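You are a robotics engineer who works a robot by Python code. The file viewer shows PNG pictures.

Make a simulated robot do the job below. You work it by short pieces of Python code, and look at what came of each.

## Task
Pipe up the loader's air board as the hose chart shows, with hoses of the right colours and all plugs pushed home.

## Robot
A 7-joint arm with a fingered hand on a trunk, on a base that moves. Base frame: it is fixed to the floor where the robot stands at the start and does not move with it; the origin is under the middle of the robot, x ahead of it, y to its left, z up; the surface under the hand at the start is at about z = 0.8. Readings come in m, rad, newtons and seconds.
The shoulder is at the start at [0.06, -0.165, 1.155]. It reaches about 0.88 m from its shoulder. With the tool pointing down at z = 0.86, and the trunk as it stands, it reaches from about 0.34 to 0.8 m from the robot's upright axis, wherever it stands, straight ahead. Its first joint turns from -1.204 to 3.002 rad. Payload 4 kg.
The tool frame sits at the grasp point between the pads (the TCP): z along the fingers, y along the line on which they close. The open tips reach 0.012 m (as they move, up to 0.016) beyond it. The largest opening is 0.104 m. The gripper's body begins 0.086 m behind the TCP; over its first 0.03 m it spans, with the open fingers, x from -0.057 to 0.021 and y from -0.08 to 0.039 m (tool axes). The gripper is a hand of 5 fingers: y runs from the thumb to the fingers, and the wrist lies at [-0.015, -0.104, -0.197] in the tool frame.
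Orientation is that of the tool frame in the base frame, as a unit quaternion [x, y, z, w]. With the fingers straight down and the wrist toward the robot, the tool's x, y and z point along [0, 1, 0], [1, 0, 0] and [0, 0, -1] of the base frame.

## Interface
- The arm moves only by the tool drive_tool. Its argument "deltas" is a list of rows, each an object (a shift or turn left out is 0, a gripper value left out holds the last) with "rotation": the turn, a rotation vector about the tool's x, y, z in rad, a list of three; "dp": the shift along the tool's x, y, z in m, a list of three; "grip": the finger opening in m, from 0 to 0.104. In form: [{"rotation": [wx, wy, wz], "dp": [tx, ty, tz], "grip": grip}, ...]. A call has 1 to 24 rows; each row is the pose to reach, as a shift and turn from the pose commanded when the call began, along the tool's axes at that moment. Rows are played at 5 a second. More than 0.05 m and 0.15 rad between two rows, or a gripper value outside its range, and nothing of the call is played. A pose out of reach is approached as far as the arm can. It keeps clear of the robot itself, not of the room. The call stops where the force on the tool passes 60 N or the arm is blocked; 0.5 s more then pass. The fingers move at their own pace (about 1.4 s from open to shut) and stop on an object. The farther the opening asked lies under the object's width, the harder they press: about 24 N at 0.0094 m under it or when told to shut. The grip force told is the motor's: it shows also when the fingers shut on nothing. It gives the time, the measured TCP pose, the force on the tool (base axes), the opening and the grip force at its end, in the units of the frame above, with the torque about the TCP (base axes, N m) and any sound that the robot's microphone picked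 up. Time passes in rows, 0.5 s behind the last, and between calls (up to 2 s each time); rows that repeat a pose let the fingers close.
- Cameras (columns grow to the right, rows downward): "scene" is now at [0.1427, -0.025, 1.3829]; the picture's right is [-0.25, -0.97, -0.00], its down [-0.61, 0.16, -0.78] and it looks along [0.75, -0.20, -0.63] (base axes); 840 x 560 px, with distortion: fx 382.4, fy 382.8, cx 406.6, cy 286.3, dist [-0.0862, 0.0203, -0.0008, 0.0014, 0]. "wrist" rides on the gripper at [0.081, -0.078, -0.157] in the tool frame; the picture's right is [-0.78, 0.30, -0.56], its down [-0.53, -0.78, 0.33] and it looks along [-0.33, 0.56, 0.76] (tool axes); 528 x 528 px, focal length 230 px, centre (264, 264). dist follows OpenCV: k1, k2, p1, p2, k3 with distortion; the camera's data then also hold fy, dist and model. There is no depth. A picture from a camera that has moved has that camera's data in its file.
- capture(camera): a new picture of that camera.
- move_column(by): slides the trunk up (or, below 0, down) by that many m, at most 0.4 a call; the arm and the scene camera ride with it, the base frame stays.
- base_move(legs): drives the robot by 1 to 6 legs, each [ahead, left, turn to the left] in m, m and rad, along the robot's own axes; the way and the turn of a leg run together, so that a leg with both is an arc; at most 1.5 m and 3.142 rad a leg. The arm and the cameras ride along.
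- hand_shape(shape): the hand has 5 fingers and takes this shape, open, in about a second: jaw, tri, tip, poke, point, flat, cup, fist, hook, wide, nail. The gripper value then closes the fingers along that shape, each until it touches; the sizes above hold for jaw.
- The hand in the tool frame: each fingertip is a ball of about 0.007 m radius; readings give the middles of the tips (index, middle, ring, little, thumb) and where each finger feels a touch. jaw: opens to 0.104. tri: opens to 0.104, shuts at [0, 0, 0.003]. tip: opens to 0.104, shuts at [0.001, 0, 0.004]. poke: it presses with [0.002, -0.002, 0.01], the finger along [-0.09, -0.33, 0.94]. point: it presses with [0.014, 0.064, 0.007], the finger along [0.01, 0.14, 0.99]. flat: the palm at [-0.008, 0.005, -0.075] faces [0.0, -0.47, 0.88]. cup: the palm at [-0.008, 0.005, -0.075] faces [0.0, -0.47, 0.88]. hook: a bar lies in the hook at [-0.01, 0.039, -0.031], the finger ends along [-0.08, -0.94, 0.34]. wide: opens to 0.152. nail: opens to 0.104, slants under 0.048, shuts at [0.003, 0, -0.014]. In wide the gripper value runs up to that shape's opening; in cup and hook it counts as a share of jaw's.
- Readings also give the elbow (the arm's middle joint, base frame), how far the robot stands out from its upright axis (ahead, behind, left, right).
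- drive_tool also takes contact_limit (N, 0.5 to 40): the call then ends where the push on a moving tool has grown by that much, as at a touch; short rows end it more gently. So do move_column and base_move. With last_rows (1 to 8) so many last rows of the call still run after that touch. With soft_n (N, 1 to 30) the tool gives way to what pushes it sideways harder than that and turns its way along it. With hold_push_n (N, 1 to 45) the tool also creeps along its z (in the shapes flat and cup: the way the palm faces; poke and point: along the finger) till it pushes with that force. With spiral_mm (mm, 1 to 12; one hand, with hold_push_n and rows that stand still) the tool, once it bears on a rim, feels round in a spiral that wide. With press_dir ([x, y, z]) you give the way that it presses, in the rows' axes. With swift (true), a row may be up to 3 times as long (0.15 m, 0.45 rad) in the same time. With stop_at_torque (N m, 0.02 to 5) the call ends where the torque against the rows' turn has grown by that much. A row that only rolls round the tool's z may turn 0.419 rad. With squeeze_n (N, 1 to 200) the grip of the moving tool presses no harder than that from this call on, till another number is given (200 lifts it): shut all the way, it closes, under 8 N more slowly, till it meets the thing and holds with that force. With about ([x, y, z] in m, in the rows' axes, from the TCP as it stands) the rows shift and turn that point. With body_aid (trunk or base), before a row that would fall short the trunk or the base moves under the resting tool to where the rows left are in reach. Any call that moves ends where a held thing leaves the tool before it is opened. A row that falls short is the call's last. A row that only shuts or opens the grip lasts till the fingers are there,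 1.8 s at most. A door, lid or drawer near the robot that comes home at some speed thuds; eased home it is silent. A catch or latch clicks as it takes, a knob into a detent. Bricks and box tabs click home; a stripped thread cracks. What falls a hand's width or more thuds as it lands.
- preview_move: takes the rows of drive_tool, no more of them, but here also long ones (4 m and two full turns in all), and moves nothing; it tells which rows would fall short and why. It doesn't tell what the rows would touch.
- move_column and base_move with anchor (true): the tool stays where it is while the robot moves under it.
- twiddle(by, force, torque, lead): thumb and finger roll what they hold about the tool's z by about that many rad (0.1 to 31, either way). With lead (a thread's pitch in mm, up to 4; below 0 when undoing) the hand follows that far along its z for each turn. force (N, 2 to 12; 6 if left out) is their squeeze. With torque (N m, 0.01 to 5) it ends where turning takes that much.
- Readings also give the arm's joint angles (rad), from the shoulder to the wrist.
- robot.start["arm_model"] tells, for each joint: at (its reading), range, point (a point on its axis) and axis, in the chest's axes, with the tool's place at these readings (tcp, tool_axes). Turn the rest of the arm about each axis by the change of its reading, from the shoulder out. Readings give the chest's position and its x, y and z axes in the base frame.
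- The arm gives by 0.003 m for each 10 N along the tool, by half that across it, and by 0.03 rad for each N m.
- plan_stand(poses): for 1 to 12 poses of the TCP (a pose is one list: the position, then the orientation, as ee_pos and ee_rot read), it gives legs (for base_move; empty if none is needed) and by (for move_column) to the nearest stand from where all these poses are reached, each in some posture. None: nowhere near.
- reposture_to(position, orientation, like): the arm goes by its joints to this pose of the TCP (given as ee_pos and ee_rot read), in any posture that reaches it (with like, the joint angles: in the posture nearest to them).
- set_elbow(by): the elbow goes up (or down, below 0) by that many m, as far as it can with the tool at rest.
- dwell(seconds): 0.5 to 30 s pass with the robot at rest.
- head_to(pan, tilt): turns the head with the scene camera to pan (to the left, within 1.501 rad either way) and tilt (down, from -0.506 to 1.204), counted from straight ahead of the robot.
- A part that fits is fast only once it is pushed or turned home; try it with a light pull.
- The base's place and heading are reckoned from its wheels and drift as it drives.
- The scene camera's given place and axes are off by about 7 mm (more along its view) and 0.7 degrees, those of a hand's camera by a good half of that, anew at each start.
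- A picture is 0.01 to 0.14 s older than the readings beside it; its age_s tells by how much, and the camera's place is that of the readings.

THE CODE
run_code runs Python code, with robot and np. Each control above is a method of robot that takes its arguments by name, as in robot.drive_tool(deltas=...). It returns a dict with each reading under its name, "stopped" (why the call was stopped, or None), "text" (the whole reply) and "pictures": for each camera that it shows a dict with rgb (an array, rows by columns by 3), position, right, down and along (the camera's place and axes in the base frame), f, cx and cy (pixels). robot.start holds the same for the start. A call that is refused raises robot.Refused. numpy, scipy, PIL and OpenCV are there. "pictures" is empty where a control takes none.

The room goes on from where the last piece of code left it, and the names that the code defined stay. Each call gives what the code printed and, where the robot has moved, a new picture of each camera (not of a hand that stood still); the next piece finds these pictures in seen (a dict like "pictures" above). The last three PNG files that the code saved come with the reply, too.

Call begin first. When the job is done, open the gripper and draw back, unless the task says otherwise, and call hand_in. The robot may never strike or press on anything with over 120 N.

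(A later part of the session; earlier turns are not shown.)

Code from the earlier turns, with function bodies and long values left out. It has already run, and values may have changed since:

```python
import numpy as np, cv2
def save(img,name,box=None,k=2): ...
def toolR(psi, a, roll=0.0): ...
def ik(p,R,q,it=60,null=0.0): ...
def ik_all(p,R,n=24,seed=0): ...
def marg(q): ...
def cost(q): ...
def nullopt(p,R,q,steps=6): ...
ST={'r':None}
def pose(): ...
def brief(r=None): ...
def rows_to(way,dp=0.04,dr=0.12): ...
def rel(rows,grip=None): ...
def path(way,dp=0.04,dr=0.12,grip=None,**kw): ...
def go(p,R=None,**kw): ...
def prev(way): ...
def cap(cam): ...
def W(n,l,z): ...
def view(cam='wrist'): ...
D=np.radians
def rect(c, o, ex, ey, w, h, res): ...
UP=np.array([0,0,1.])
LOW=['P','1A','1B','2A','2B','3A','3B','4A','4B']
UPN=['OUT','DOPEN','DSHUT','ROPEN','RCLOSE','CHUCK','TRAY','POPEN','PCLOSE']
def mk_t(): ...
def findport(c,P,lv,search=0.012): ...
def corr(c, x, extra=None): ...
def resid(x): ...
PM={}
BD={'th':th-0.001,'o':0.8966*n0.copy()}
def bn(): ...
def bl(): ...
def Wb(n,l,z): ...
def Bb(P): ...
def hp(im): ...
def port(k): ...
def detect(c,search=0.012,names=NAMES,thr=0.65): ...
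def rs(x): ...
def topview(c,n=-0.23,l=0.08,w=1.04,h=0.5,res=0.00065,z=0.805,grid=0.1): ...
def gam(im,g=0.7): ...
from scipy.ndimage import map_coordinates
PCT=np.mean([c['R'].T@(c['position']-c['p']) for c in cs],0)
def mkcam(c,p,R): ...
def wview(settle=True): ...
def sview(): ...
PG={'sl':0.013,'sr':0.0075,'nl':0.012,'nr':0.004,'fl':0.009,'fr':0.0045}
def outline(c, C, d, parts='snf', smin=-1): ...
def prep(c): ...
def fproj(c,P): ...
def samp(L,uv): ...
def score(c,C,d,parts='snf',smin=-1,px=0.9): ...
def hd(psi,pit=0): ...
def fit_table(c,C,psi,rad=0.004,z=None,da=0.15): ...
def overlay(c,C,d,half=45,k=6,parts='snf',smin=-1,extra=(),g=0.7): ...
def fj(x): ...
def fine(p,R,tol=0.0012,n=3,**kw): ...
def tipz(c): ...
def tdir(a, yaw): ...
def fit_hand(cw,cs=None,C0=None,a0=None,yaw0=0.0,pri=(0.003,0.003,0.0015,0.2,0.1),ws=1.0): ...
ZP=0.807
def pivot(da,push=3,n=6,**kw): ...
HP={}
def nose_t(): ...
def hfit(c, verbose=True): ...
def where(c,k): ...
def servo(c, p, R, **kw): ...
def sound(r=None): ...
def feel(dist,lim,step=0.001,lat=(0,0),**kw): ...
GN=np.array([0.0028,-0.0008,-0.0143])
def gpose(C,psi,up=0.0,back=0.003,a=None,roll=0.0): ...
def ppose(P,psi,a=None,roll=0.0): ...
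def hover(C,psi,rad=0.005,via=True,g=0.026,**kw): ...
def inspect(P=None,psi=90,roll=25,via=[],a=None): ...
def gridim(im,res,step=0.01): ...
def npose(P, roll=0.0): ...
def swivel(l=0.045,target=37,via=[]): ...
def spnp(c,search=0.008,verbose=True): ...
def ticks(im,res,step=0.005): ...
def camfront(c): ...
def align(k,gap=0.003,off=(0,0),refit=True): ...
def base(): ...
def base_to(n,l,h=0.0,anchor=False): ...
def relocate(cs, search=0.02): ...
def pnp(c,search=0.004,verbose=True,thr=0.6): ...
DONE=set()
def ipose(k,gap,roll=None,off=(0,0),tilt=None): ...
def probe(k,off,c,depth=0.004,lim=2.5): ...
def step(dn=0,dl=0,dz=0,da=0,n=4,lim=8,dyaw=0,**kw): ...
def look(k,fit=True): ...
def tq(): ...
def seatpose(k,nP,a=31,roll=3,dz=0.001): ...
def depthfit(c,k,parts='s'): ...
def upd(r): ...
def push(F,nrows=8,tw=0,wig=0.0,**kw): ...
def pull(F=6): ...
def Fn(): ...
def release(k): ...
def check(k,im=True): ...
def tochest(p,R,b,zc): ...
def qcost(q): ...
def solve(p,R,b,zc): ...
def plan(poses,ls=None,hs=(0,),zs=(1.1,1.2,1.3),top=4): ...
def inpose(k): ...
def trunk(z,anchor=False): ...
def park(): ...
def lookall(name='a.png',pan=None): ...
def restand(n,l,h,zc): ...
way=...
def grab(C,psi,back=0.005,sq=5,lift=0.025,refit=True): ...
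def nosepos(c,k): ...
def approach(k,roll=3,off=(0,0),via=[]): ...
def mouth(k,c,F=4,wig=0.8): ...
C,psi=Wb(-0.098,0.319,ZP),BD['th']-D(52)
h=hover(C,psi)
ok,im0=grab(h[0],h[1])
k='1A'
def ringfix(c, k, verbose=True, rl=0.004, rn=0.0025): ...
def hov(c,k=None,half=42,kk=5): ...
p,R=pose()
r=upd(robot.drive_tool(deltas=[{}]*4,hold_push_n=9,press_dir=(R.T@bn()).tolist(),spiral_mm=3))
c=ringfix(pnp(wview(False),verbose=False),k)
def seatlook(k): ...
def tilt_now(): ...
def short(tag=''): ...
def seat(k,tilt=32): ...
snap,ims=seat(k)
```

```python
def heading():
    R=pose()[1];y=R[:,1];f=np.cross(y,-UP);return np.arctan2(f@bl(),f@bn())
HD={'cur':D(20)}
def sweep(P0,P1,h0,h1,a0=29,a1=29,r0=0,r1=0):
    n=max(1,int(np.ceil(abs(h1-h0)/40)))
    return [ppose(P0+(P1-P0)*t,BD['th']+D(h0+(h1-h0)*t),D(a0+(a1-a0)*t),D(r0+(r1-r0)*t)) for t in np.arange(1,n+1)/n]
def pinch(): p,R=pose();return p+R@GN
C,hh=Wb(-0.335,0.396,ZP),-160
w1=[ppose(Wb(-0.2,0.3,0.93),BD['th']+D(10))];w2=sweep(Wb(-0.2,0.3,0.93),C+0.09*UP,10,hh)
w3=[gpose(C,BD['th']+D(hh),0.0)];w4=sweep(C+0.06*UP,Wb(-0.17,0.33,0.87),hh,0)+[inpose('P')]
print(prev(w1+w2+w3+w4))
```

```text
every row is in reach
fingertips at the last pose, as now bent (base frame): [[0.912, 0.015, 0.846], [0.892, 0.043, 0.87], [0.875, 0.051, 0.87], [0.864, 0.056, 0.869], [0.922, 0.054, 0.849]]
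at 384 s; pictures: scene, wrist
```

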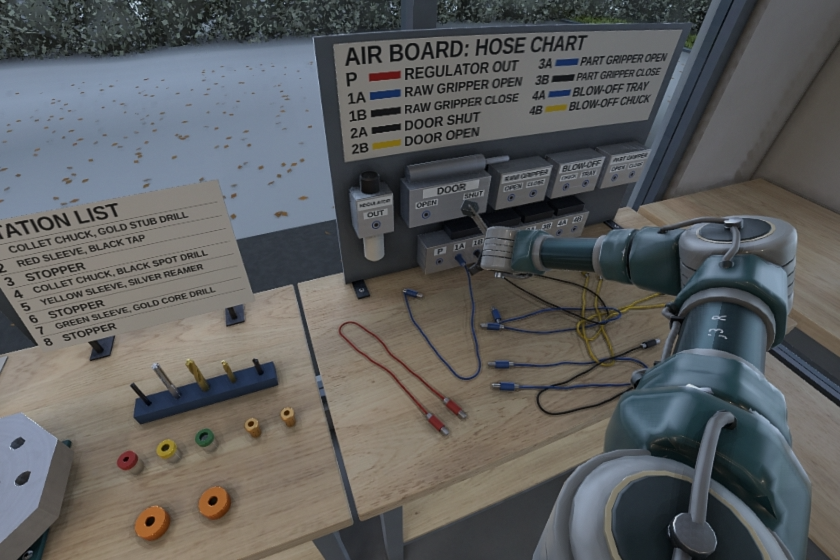

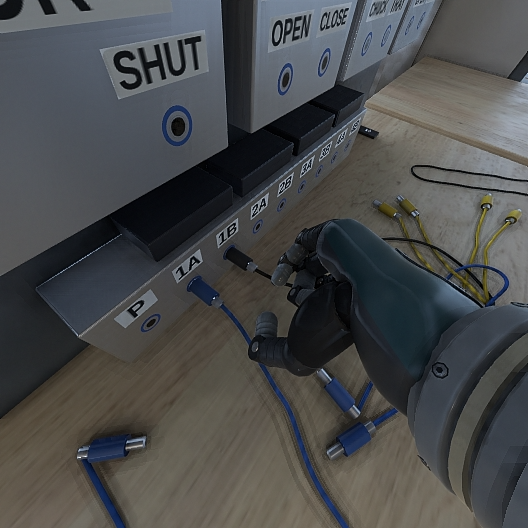

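```python
def approach(k,roll=3,off=(0,0),via=[],tilt=None):
    HP.update(tilt=D(tilt or (29 if k in LOW else 27)),roll=D(roll),ymin=D(-4))
    if not path(via+[ipose(k,0.035)],dp=0.025,dr=0.1):return None,[]
    c=pnp(wview());hfit(c);where(c,k);ims=[]
    if HP['sc']<4.5 or ST['r']['gripper_width']<0.004:return None,[hov(c,k)]
    servo(c,*ipose(k,0.014,off=off),dp=0.008,dr=0.04,contact_limit=4,squeeze_n=20)
    c=ringfix(pnp(wview(),verbose=False),k);hfit(c,verbose=False);where(c,k)
    for i in range(3):
        if not servo(c,*ipose(k,0.0045,off=off),dp=0.005,dr=0.03,contact_limit=4):return None,[hov(c,k)]
        c=ringfix(pnp(wview(),verbose=False),k);hfit(c,verbose=False);e=where(c,k)
        if np.hypot(e[1]-off[0],e[2]-off[1])<0.0008:break
    print('cam front',round(camfront(c),4));return c,[hov(c,k)]
_hfit=hfit
def hfit(c,verbose=True):
    _hfit(c,verbose);HP['sc']=score(c,c['p']+c['R']@HP['C'],c['R']@HP['d'],'sn',px=0.8)
def enter(k,c,sp=3):
    e=nosepos(c,k);feel(-e[0]+0.0005,2.5,squeeze_n=24)
    p,R=pose()
    r=upd(robot.drive_tool(deltas=[{}]*4,hold_push_n=9,press_dir=(R.T@bn()).tolist(),spiral_mm=sp));short(str(r['stopped'])[:90])
    c=pnp(wview(False),verbose=False);hfit(c);e=where(c,k);return c,e
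def plugin(k,via=[],roll=3,off=(0,0),tilt=None):
    c,ims=approach(k,roll,off,via,tilt)
    if c is None:return False,ims
    c,e=enter(k,c);ims.append(hov(c,k))
    if e[0]<0.0025:print('NOT IN');return False,ims
    snap,i2=seat(k,32 if k in LOW else 0)
    if not snap:print('NO SNAP');return False,ims+i2
    release(k);DONE.add(k);ims.append(check(k));return True,ims
def strip(ims,h=400,name='a.png'):
    save(np.hstack([cv2.resize(i,(int(i.shape[1]*h/i.shape[0]),h),interpolation=cv2.INTER_AREA) for i in ims]),name,k=1)
path(w1+w2);h=hover(C,BD['th']+D(hh),via=False);ok,im0=grab(h[0],h[1]);ims=[im0];k='P'
if ok:
    ok,i2=plugin(k,via=sweep(h[0]+0.045*UP,Wb(-0.17,0.32,0.865),hh,0));ims+=i2
strip(ims,360)
```

```text
fit [-0.3355  0.3963  0.807 ] -157.0 7.5
fit [-0.3352  0.3964  0.807 ] -157.6 7.1
down | t 398.3 F [ 0.4 -0.1  2.7] w 0.0256 gf 0.0 -x--x
lift (tips z 0.8082) | t 401.9 F [-0.4 -0.  -0.1] w 0.0089 gf 5.3 x---x
hand: C [ 7.4  0.1 -8.9] yaw -5.1 sc 8.2
pnp 3 dx mm [-0.2  1.3 -0.3] rms 0.06
hand: C [ 7.5  0.2 -8.9] yaw -4.5 sc 6.5
nose vs P: n,l,z mm [-36.1  -0.7  -1.5] yaw -0.1 pitch 7.9
ring score 0.204 dl,dn 0.2 -0.0
nose vs P: n,l,z mm [-14.1  -0.    1.3] yaw -0.9 pitch 8.0
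ring score 0.146 dl,dn -0.6 0.5
nose vs P: n,l,z mm [-4.3  1.4  0.2] yaw -0.0 pitch 7.9
ring score 0.169 dl,dn -1.2 1.2
nose vs P: n,l,z mm [-5.1  0.  -0.4] yaw 1.3 pitch 8.0
cam front -0.0205
feel moved [ 2.8  1.1 -0.2] stop=True | t 417.4 F [-0.8 -0.5 -0.2] w 0.0067 gf 14.0 x---x
   >> 421.4 the tool went since the first touch: [0.0093, -0.0013, 0.0013]
stopped in row 4: it sank and bears again, or is held from two sides; the commanded pose i | t 421.4 F [-5.1  0.3  0.1] w 0.0071 gf 23.9 x---x
hand: C [ 6.1  0.2 -9.4] yaw -7.1 sc 5.4
nose vs P: n,l,z mm [6.1 0.9 3.4] yaw 3.8 pitch 11.6
   gap 7.2 sc 6.7 pinch [-24.4   0.6   0.6] tq [0.02 0.02 0.03] cam -0.0191
step [ 0.  -0.1  0.1] stop=False | t 422.7 F [-4.9  0.5 -1.5] w 0.0069 gf 24.3 x---x
push 13: [ 2.9 -0.4  0.9]  | t 424.7 F [-10.8  -0.1  -0.3] w 0.0067 gf 23.9 x---x
   gap 4.6 sc 5.7 pinch [-21.    0.2   2.1] tq [-0.05  0.04 -0.03] cam -0.0144
   >> 426.8 heard: snap
push 15: [ 5.2 -0.  -0.9]  | t 426.8 F [-14.9   2.6  -1.9] w 0.0072 gf 23.9 x---x
   gap -1.6 sc 5.5 pinch [-15.    0.    1.9] tq [-0.04  0.08 -0.03] cam -0.0076
push 15: [ 0.1  0.7 -0.6]  | t 428.8 F [-13.2   1.2   0.7] w 0.0071 gf 24.3 x---x
   gap 0.4 sc 5.1 pinch [-16.7   0.1   1.9] tq [-0.08  0.07  0.04] cam -0.0105
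step [-1.4 -0.1  0.4] stop=False | t 429.7 F [-5.1  1.4 -1.4] w 0.007 gf 24.4 x---x
step [-0.5  0.3  1.1] stop=False | t 430.4 F [-1.5  1.2 -0.4] w 0.0063 gf 23.6 x---x
released | t 433.6 F [0.1 0.7 0.6] w 0.0196 gf 0.1 
pnp 9 dx mm [-0.3  1.   0.7] rms 0.08
CHECK P gap 0.6 sc 8.2
at 435 s; pictures: scene, wrist, a.png
```

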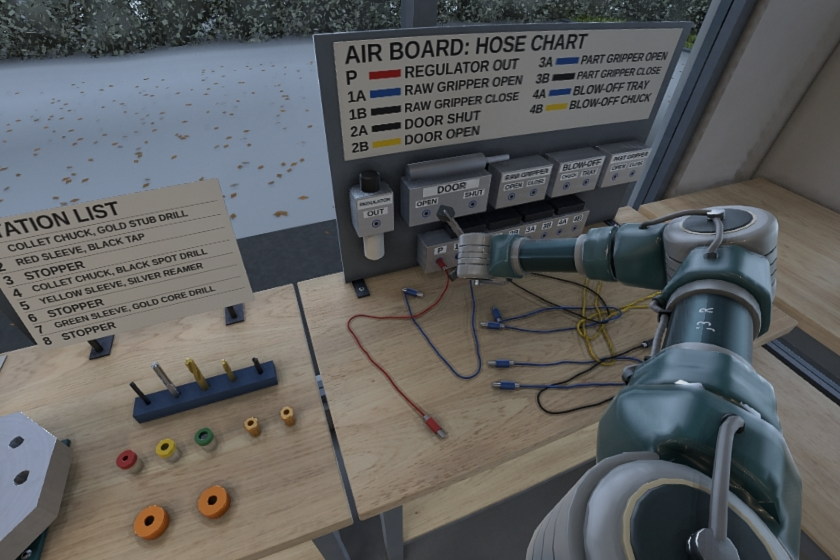

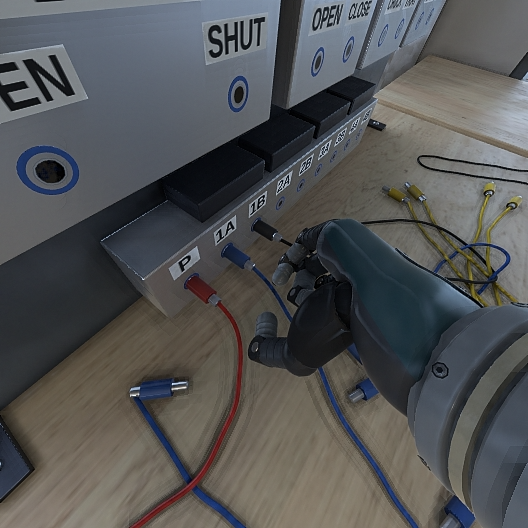

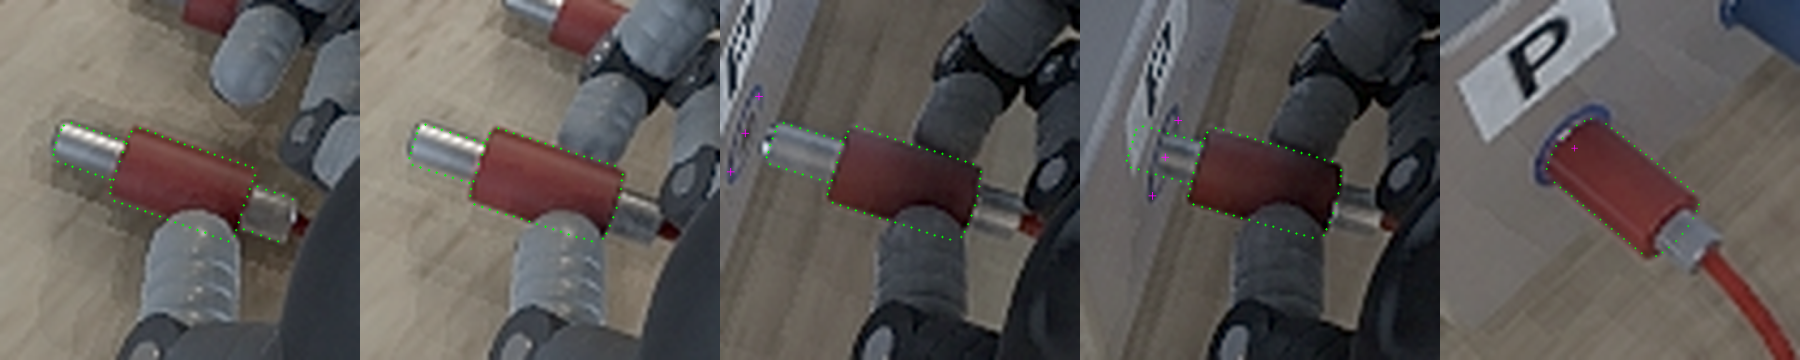

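```python
go(*ppose(Wb(-0.2,0.3,1.08),BD['th']+D(30)))
restand(-0.76,0.3,0,1.2)
go(*ppose(Wb(-0.2,0.05,1.0),BD['th']+D(30)));c=wview();relocate([c])
vs=[]
for n,l,z,hh in[(-0.21,-0.06,0.87,20),(-0.3,-0.04,0.87,20),(-0.34,0.06,0.87,20)]:
    go(*ppose(Wb(n,l,z+0.03),BD['th']+D(hh),D(29)));vs.append(wview())
save(np.hstack([gam(topview(vs[0],-0.25,0.02,0.26,0.26,0.0004,grid=0.05)),gam(topview(vs[1],-0.29,0.02,0.26,0.26,0.0004,grid=0.05))]),'b.png',k=1)
save(gam(topview(vs[2],-0.35,0.12,0.36,0.2,0.0004,grid=0.05)),'c.png',k=1)
park();cs=lookall()
```

```text
base [-0.7572  0.2946  0.0155] None
relocate 19 [4.6 3.  9.5] rms 0.08
relocate 19 [-0.  -0.   0.1] rms 0.08
relocate 12 [-0.1  0.1 -0.6] rms 0.18
relocate 12 [ 0.  -0.  -0.1] rms 0.18
   >> 452.2 out of reach, approached as far as the arm can: row 1 (row 1: joint 4 at its end (1 is at the shoulder); short by 0.003 m and 0.0 rad)
SHORT 0.0587 0.001
t: 452.2 | ee_pos: [0.5516, -0.0837, 0.9057] | ft_force: [0.2, -0.1, 0.3] | torque: [0.0, 0.02, -0.02] | gripper_width: 0.0262 | grip_force: 0.1 | fingertips: [[0.0013, 0.0204, -0.0141], [-0.0088, -0.0035, -0.0469], [-0.0253, -0.0071, -0.0561], [-0.0368, -0.0083, -0.0619], [0.0022, -0.0216, -0.0147]] | joint angles: [1.412, 1.189, -1.937, 2.519, -2.735, 1.726, -0.312] | out of reach, approached as far as the arm can: row 1 (row 1: joint 4 at its end (1 is at the shoulder); short by 0.003 m and 0.0 rad)
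at 454 s; pictures: scene, wrist, b.png, c.png, a.png
```

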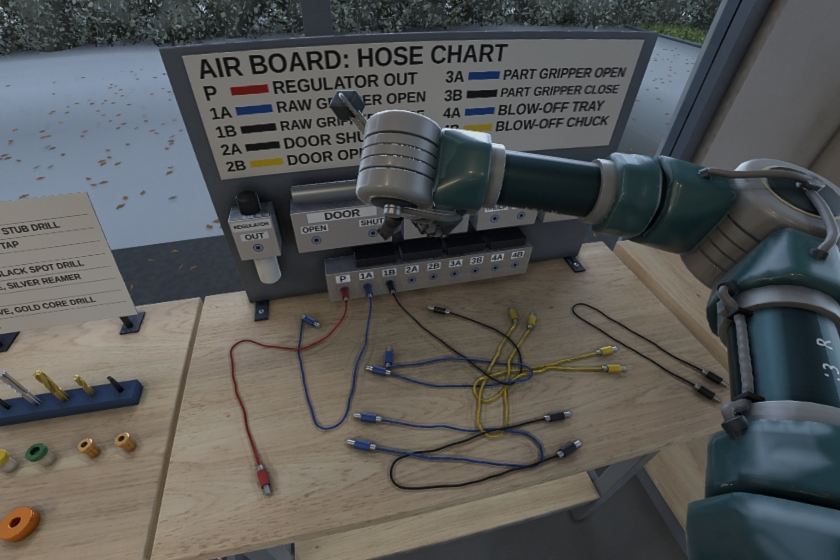

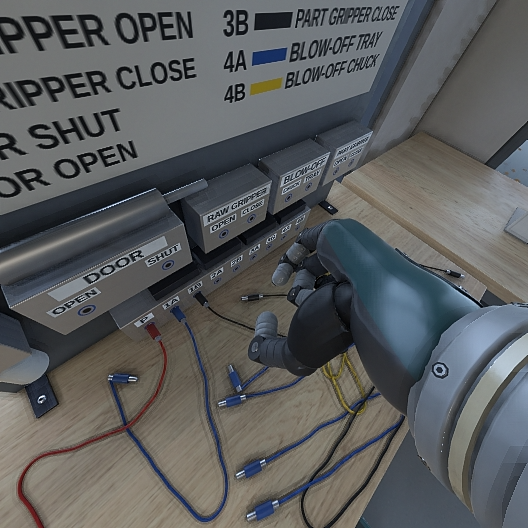

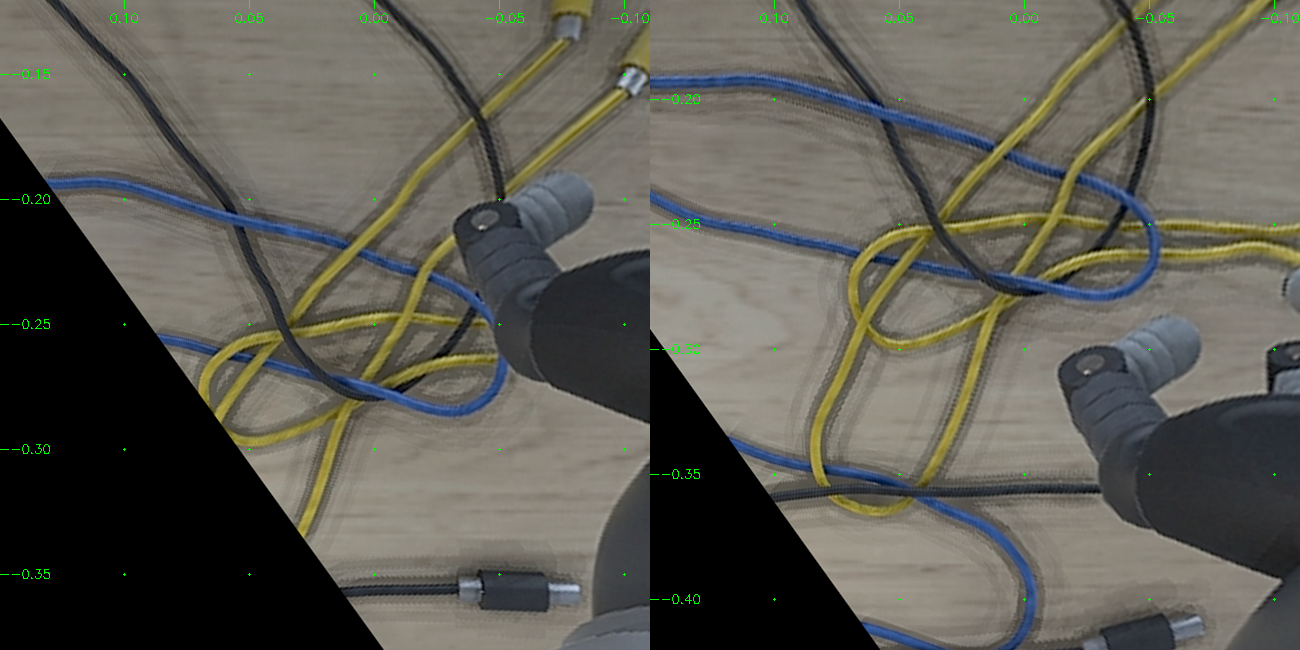

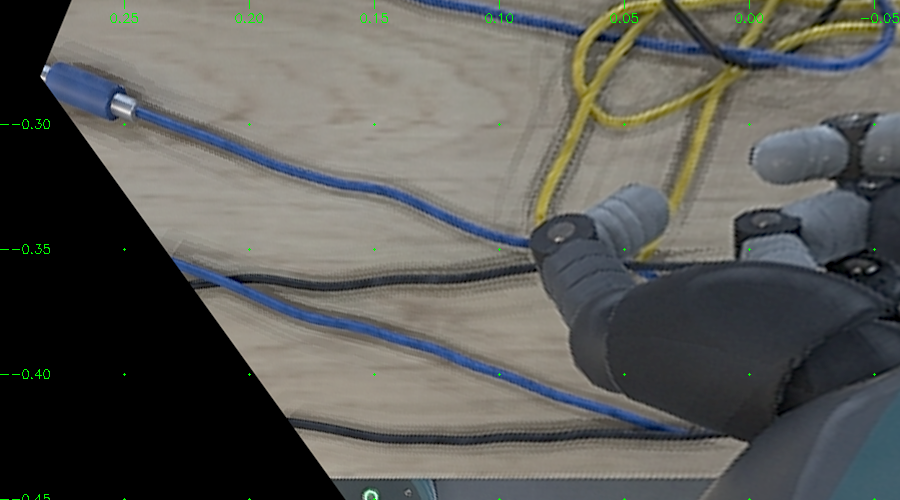

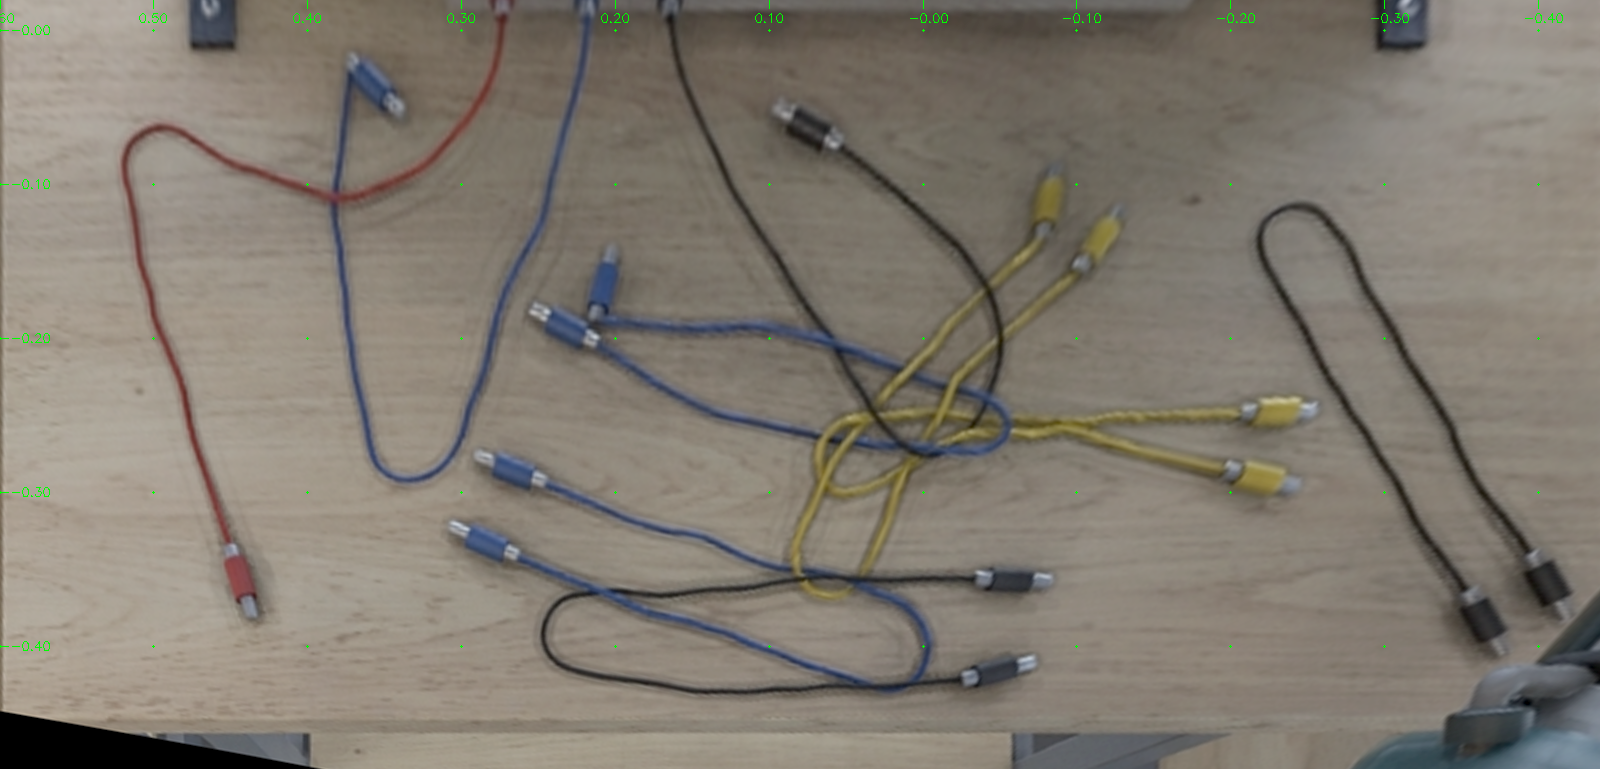

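```python
A=D(22)
def G_(n,l,h,up=0.0): return gpose(Wb(n,l,ZP),BD['th']+D(h),up)
o=plan([G_(-0.108,-0.082,-8),G_(-0.135,-0.115,-38),inpose('4B'),inpose('4A'),G_(-0.165,0.207,-8)],ls=(0.1,0.2,0.3,0.4),hs=(0,15))
print(base())
cs=sview();c=wview()
go(*ppose(Wb(-0.15,-0.07,0.9),BD['th']+D(0),A));c=pnp(wview())
save(gam(topview(c,-0.13,-0.08,0.24,0.18,0.0004,z=ZP,grid=0.05)),'a.png',k=1)
print(prev([G_(-0.108,-0.082,-8),G_(-0.135,-0.115,-38,0.03),inpose('4B')]))
```

```text
11.1 [-0.74  0.3 ] 15 1.3 [[1.1, 1.0, -1.9, 1.2, -2.4, 1.1, -0.3], [1.0, 0.9, -1.8, 0.9, -2.1, 1.3, -0.2], [1.1, 0.9, -1.9, 0.9, -2.4, 0.8, -0.5], [1.1, 0.9, -1.9, 1.0, -2.4, 0.9, -0.4], [1.2, 0.5, -2.0, 1.3, -2.2, 1.5, 0.1]]
12.6 [-0.74  0.4 ] 15 1.2 [[1.1, 1.3, -1.7, 1.3, -2.4, 1.1, -0.6], [1.2, 1.1, -1.7, 1.0, -2.1, 1.4, -0.4], [1.2, 1.1, -1.7, 0.9, -2.3, 0.8, -0.9], [1.3, 1.1, -1.8, 1.0, -2.3, 0.9, -0.7], [1.4, 0.9, -2.0, 1.7, -2.2, 1.6, 0.0]]
12.9 [-0.74  0.2 ] 15 1.3 [[1.1, 0.8, -2.0, 1.2, -2.3, 1.3, -0.2], [1.1, 0.8, -1.9, 1.0, -2.1, 1.4, 0.0], [1.2, 0.8, -1.9, 1.0, -2.4, 1.0, -0.3], [1.2, 0.8, -2.0, 1.1, -2.4, 1.1, -0.2], [1.2, 0.2, -2.0, 1.1, -2.1, 1.6, 0.1]]
13.5 [-0.74  0.3 ] 15 1.2 [[1.3, 1.2, -1.9, 1.4, -2.4, 1.3, -0.4], [1.3, 1.1, -1.9, 1.2, -2.1, 1.5, -0.1], [1.3, 1.1, -1.8, 1.2, -2.4, 1.0, -0.6], [1.4, 1.1, -1.9, 1.2, -2.4, 1.1, -0.5], [1.5, 0.6, -2.1, 1.6, -2.1, 1.6, 0.2]]
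[-0.759   0.2972  0.0065]
pnp 7 dx mm [1.1 0.3 0.7] rms 0.05
every row is in reach
fingertips at the last pose, as now bent (base frame): [[0.813, -0.367, 0.848], [0.793, -0.339, 0.872], [0.776, -0.331, 0.872], [0.764, -0.327, 0.871], [0.823, -0.328, 0.851]]
at 457 s; pictures: scene, wrist, a.png
```

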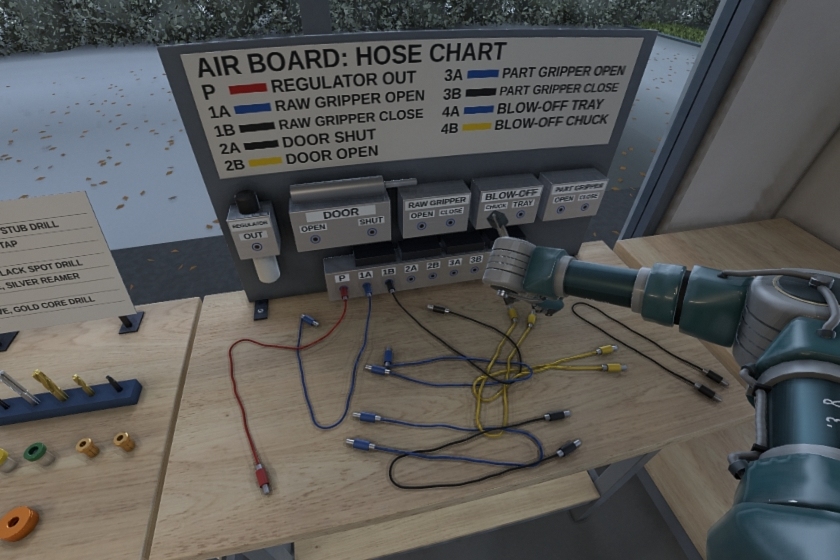

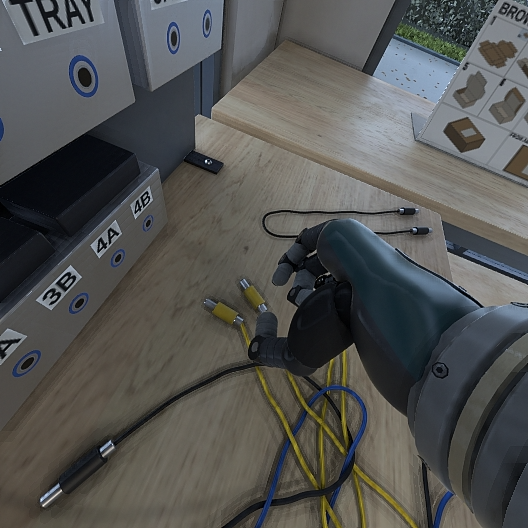

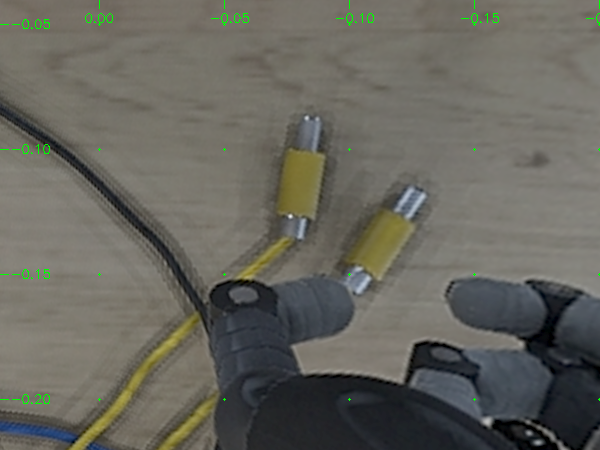

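```python
A=D(19)
h=hover(Wb(-0.114,-0.081,ZP),BD['th']-D(9),via=False,g=0.024);ok,im0=grab(h[0],h[1],back=0.004);ims=[im0];k='4B'
if ok:
    ok,i2=plugin(k,via=[ppose(Wb(-0.1,-0.11,0.85),BD['th']-D(3),D(27))]);ims+=i2
strip(ims,360)
```

```text
fit [-0.1143 -0.0788  0.807 ] -9.7 7.0
fit [-0.1145 -0.0788  0.807 ] -9.5 6.7
down | t 463.3 F [0.5 0.3 2.9] w 0.0241 gf 0.0 x----
tips too high 0.818336420691537
at 463 s; pictures: scene, wrist, a.png
```

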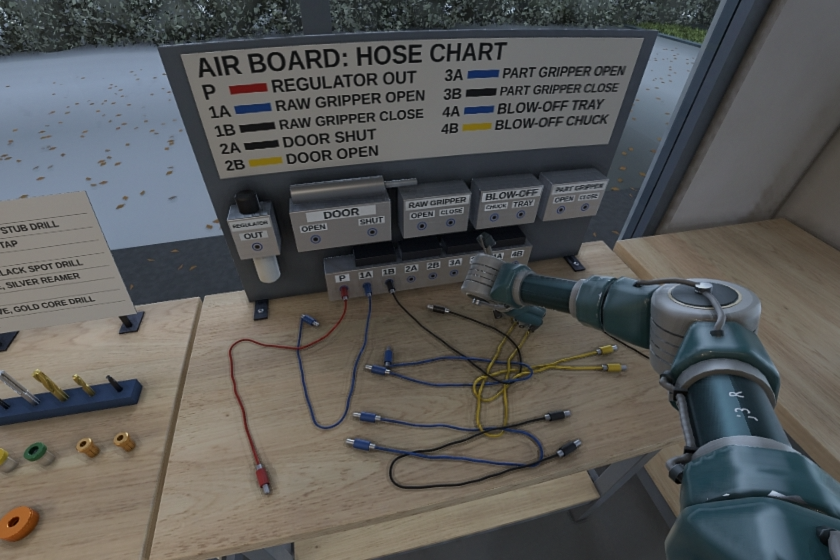

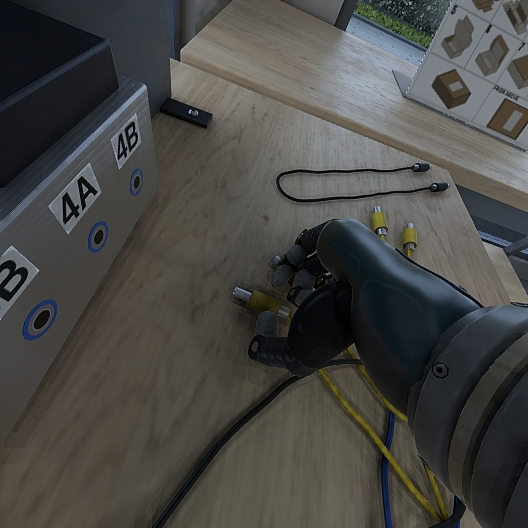

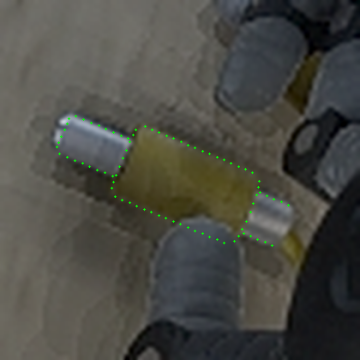

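```python
C,psi=h[0],h[1]
p,R=pose();go(p+0.012*UP,R,dp=0.006)
go(*gpose(C,psi+D(25),0.02,0.0),grip=0.027);wview()
go(*gpose(C,psi+D(25),0.003,0.0),dp=0.002,contact_limit=2.5);short();print(pinch()[2])
if pinch()[2]<0.812:
    go(*gpose(C,psi-D(5),0.003,0.006),dp=0.002,dr=0.04,contact_limit=4);short()
p,R=pose();go(p+0.02*UP,R,dp=0.006);go(*gpose(C,psi,0.05));c=wview()
save(gam(topview(c,-0.13,-0.08,0.24,0.18,0.0004,z=ZP,grid=0.05)),'a.png',k=1)
```

```text
STOPPED: stopped in row 9: the force on the tool changed by as much as was asked; the commanded pose now lies on the row's line, as far along as the tool got
 | t 469.2 F [-0.6  0.   0. ] w 0.0257 gf 0.0 --x--
0.8121220456056675
at 472 s; pictures: scene, wrist, a.png
```

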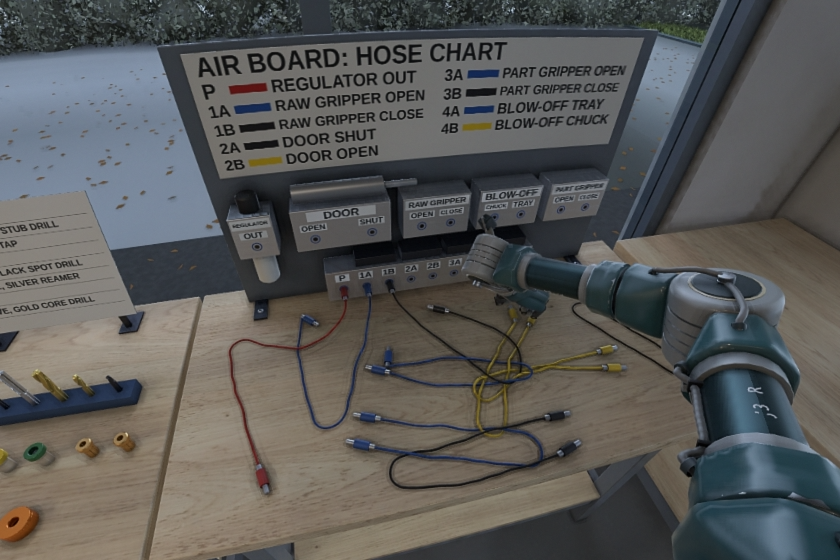

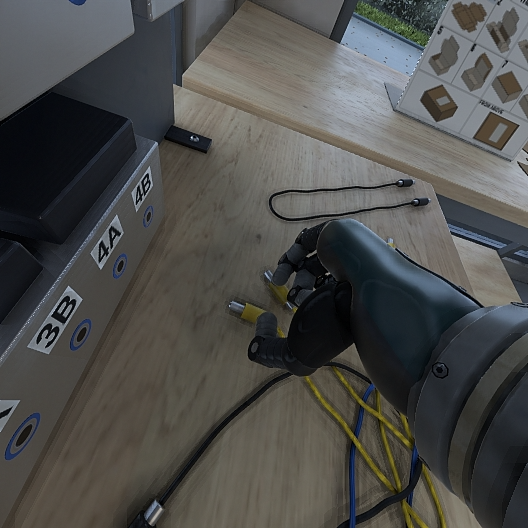

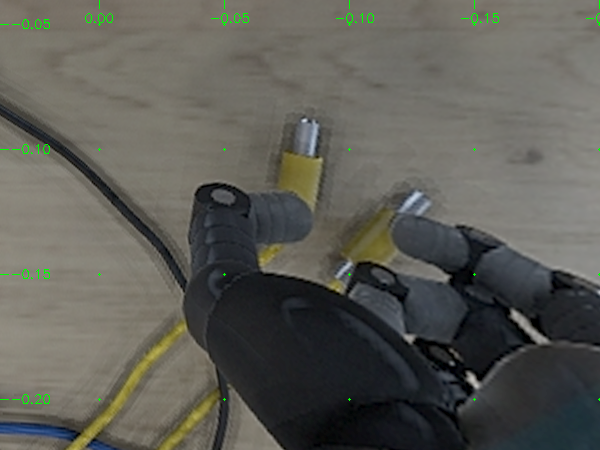

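```python
GP=np.array([0.0006,-0.0006,0.0034])
def tpose(P,psi,a=15): R=toolR(psi,D(a));return P-R@GP,R
def shift(C,psi,way,rev=False,a=15,g=0.024,back=0.0):
    # way: list of (n,l,plug heading in deg, height)
    off=np.pi if rev is True else float(rev)
    hp_=psi+off
    if not go(*tpose(C+0.05*UP,hp_,a)):return False,None
    upd(robot.hand_shape(shape='tip'));upd(robot.drive_tool(deltas=[{'grip':g}]))
    go(*tpose(C+0.018*UP,hp_,a));c=wview();C,psi,sc=fit_table(c,C,psi,rad=0.004);print('fit',Bb(C),round(np.degrees(psi-BD['th']),1),round(sc,1))
    im=overlay(c,C,hd(psi),42,5);hp_=psi+off
    if sc<4.5:return False,im
    C=C-back*hd(psi)
    go(*tpose(C+0.008*UP,hp_,a),dp=0.004,contact_limit=3);wview()
    p,R=tpose(C-0.002*UP,hp_,a);upd(robot.drive_tool(deltas=rel(rows_to([(p,R)],0.0015)),contact_limit=2.5))
    dn=(R.T@-UP).tolist();upd(robot.drive_tool(deltas=[{}]*4,hold_push_n=3,press_dir=dn));short('down')
    p,R=pose();zt=(p+R@GP)[2]
    if zt>0.8118:print('too high',zt);return False,im
    upd(robot.drive_tool(deltas=[{'grip':0.0}]*7,hold_push_n=3,press_dir=dn,squeeze_n=4));short('shut')
    p,R=pose()
    ok=path([(p+0.008*UP,R)]+[tpose(Wb(n,l,zt+z),BD['th']+D(hh)+off,a) for n,l,hh,z in way],dp=0.02,dr=0.1);short('moved')
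    p,R=pose()
    if ok: upd(robot.drive_tool(deltas=rel(rows_to([(p+(zt-0.002-(p+R@GP)[2])*UP,R)],0.003)),contact_limit=2))
    upd(robot.drive_tool(deltas=[{'grip':g}]));p,R=pose();go(p+0.05*UP,R,dp=0.015)
    return ok,im
def nail(g=0.026): upd(robot.hand_shape(shape='nail'));upd(robot.drive_tool(deltas=[{'grip':g}]))
ok,im=shift(Wb(-0.137,-0.111,ZP),BD['th']-D(45),[(-0.12,-0.15,-25,0.008),(-0.075,-0.195,10,0.008)])
nail();go(*ppose(Wb(-0.15,-0.09,0.9),BD['th']+D(0),A));c=pnp(wview())
strip([im,gam(topview(c,-0.12,-0.13,0.28,0.18,0.0004,z=ZP,grid=0.05))],450)
```

```text
fit [-0.1386 -0.1124  0.807 ] -41.8 6.9
down | t 482.7 F [ 0.  -0.2  3. ] w 0.0237 gf 0.0 ----x
shut | t 484.8 F [0.4 0.7 2.7] w 0.0073 gf 4.0 x---x
moved | t 487.5 F [ 0.7  0.9 -0.4] w 0.0066 gf 2.9 x---x
pnp 6 dx mm [0.8 0.4 0.6] rms 0.14
at 497 s; pictures: scene, wrist, a.png
```

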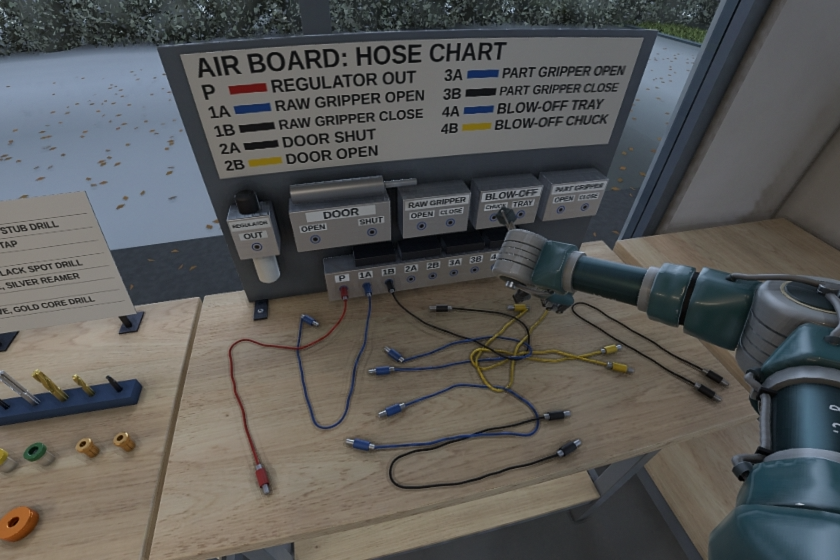

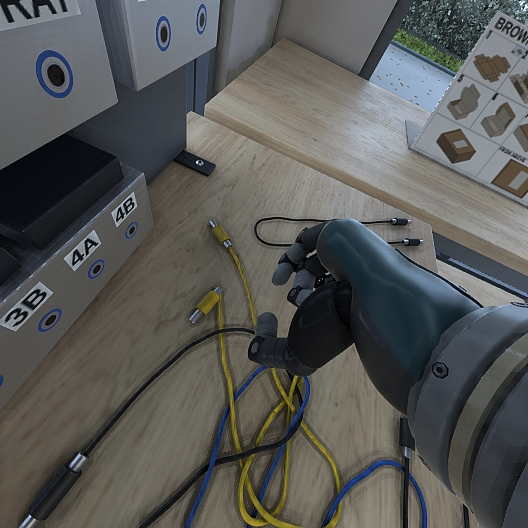

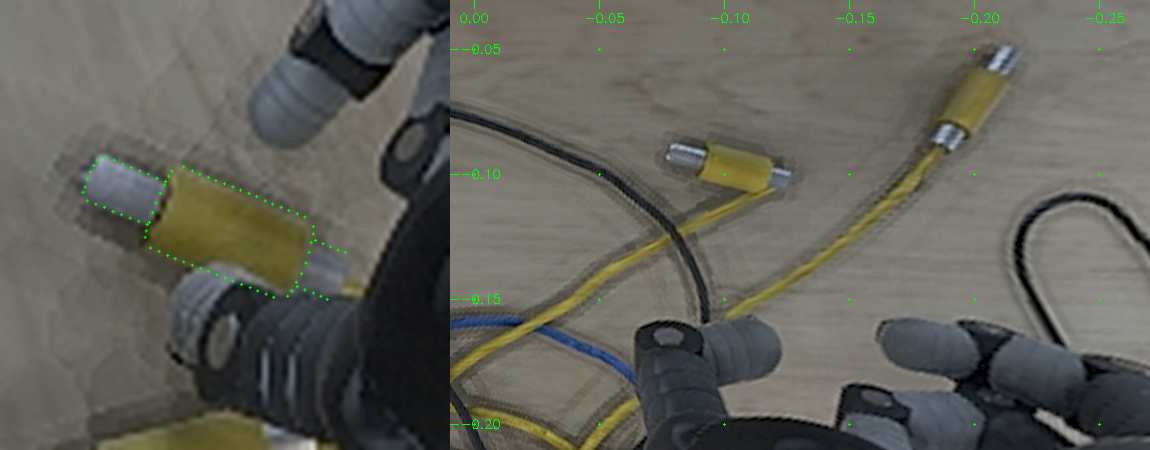

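```python
def camclear(p,R):
    q=Bb(p+R@PCT);return round(q[0]+0.012,4),round(q[1],3),round(q[2],3)
A=D(29);C,psi=Wb(-0.071,-0.2,ZP),BD['th']-D(35)
print(camclear(*gpose(C,psi,0,0.005)));print(prev([gpose(C,psi,0.07),gpose(C,psi,0.0)]))
h=hover(C,psi,contact_limit=4,dp=0.012);print(camclear(*gpose(h[0],h[1],0,0.005)))
ok,im0=grab(h[0],h[1]);ims=[im0];k='4B'
if ok:
    ok,i2=plugin(k,via=[ppose(Wb(-0.085,-0.17,0.85),BD['th']-D(10),D(29))]);ims+=i2
strip(ims,360)
```

```text
(np.float64(-0.0153), np.float64(-0.131), np.float64(0.97))
would fall short: row 2 (row 2: joint 4 at its end (1 is at the shoulder); short by 0.012 m and 0.0 rad; the last pose is in reach with the trunk moved by -0.05 m; with body_aid the robot looks for a place from which the rows are in reach)
fingertips at the last pose, as now bent (base frame): [[0.727, -0.415, 0.805], [0.73, -0.379, 0.83], [0.721, -0.364, 0.828], [0.713, -0.353, 0.829], [0.759, -0.388, 0.806]]
fit [-0.0713 -0.1992  0.807 ] -36.8 6.2
(np.float64(-0.0134), np.float64(-0.132), np.float64(0.97))
fit [-0.072  -0.1985  0.807 ] -36.4 7.7
   >> 507.5 out of reach, approached as far as the arm can: row 7 (row 7: the arm is stretched; short by 0.003 m and 0.0 rad)
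down | t 509.2 F [-0.2 -0.1  2.3] w 0.0254 gf 0.0 x---x
lift (tips z 0.8087) | t 513.7 F [-0.4  0.1 -0.1] w 0.0096 gf 5.4 x---x
hand: C [ 8.5  0.6 -8.5] yaw -0.4 sc 6.6
pnp 4 dx mm [ 0.2 -0.6  0.9] rms 0.13
hand: C [ 9.1  0.3 -8.2] yaw -0.6 sc 6.0
nose vs 4B: n,l,z mm [-35.2  -2.9   1.7] yaw -0.3 pitch 7.9
ring score 0.216 dl,dn 0.0 -0.0
nose vs 4B: n,l,z mm [-13.2   3.2  -0.8] yaw 3.4 pitch 8.1
ring score 0.13 dl,dn 0.6 -0.3
nose vs 4B: n,l,z mm [-2.6 -1.5  0.3] yaw -1.5 pitch 7.9
ring score 0.165 dl,dn 0.6 0.2
nose vs 4B: n,l,z mm [-5.3 -0.8 -0.5] yaw -1.6 pitch 7.9
ring score 0.161 dl,dn 0.8 -0.3
nose vs 4B: n,l,z mm [-4.3  1.1  0.1] yaw -0.6 pitch 8.0
cam front -0.0247
feel moved [ 4.2 -1.1  0.1] stop=True | t 524.5 F [-0.3 -0.1  0.4] w 0.0076 gf 15.7 x---x
   >> 538.2 the tool went since the first touch: [0.0068, -0.0021, 0.0028]
stopped in row 4: it sank and bears again, or is held from two sides; the commanded pose i | t 538.2 F [-5.4 -0.2 -0.2] w 0.0074 gf 23.9 x---x
hand: C [ 6.8  1.2 -9.1] yaw -1.7 sc 5.5
nose vs 4B: n,l,z mm [5.8 1.2 4.3] yaw 1.2 pitch 13.1
   gap 7.2 sc 5.6 pinch [-25.1   2.5   0.5] tq [-0.02  0.   -0.02] cam -0.0289
step [-1.2 -0.6  1.9] stop=False | t 539.4 F [-3.   0.4 -2.2] w 0.007 gf 24.3 x---x
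push 13: [ 4.7 -0.7  1.4]  | t 541.5 F [-10.3   0.   -1.5] w 0.0075 gf 23.4 x---x
   gap 3.6 sc 5.4 pinch [-20.7   2.5   2.7] tq [ 0.02 -0.    0.02] cam -0.017
   >> 543.5 heard: snap
push 15: [ 4.  -0.9 -2.8]  | t 543.5 F [-15.    0.3   0.4] w 0.0081 gf 24.3 x---x
   gap 0.6 sc 6.5 pinch [-16.9   1.4   2.3] tq [-0.04  0.06 -0.01] cam -0.0137
push 15: [ 0.4 -0.3 -1.2]  | t 545.5 F [-13.8  -0.2  -0.9] w 0.0082 gf 23.8 x---x
   gap 0.6 sc 6.2 pinch [-16.6   1.3   2.4] tq [-0.06  0.04 -0.01] cam -0.0133
step [-1.3 -0.2  0.1] stop=False | t 546.3 F [-2.4 -2.  -1.1] w 0.0076 gf 24.0 x---x
released | t 549.4 F [ 0.5 -0.5  0.1] w 0.0184 gf 0.2 
pnp 5 dx mm [ 0.2 -0.5 -0.3] rms 0.04
CHECK 4B gap 0.0 sc 7.8
at 551 s; pictures: scene, wrist, a.png
```

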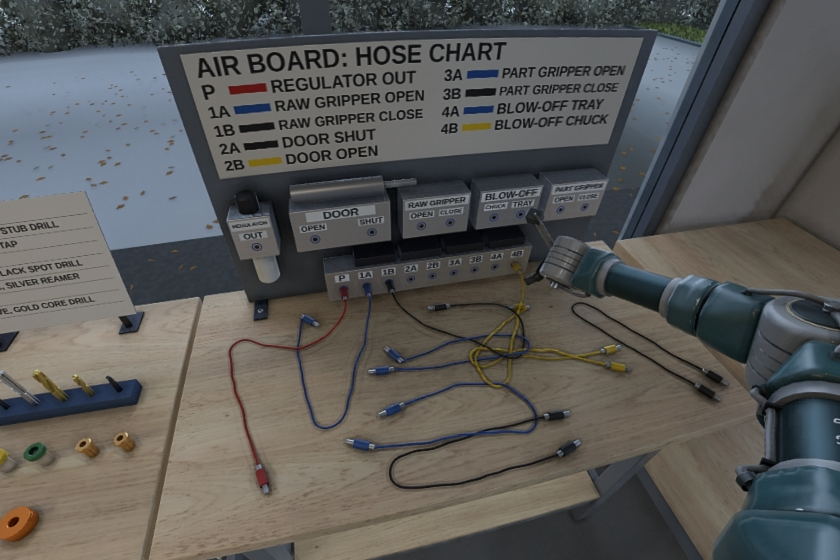

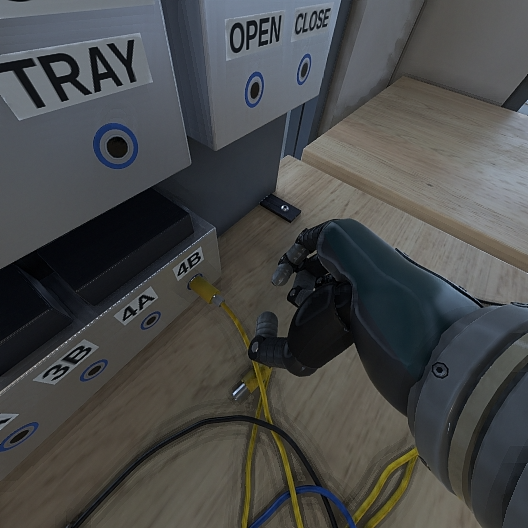

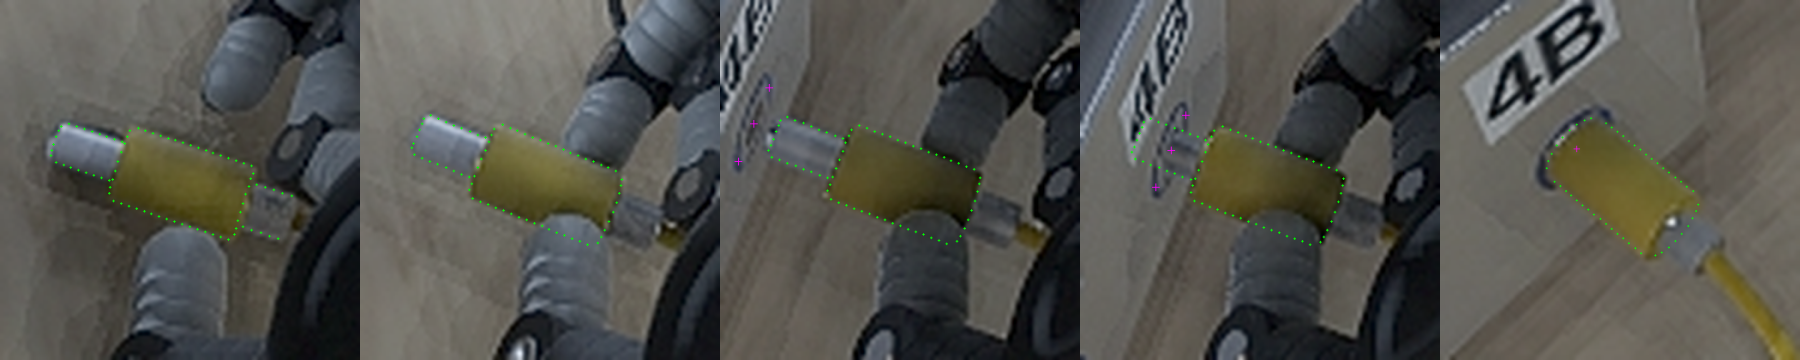

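```python
go(*ppose(Wb(-0.17,-0.08,0.92),BD['th']+D(20)));c=pnp(wview())
save(gam(topview(c,-0.15,-0.03,0.34,0.24,0.0004,z=ZP,grid=0.05)),'b.png',k=1)
park();cs=lookall()
```

```text
pnp 7 dx mm [-0.5 -0.6  0.1] rms 0.04
at 555 s; pictures: scene, wrist, b.png, a.png
```

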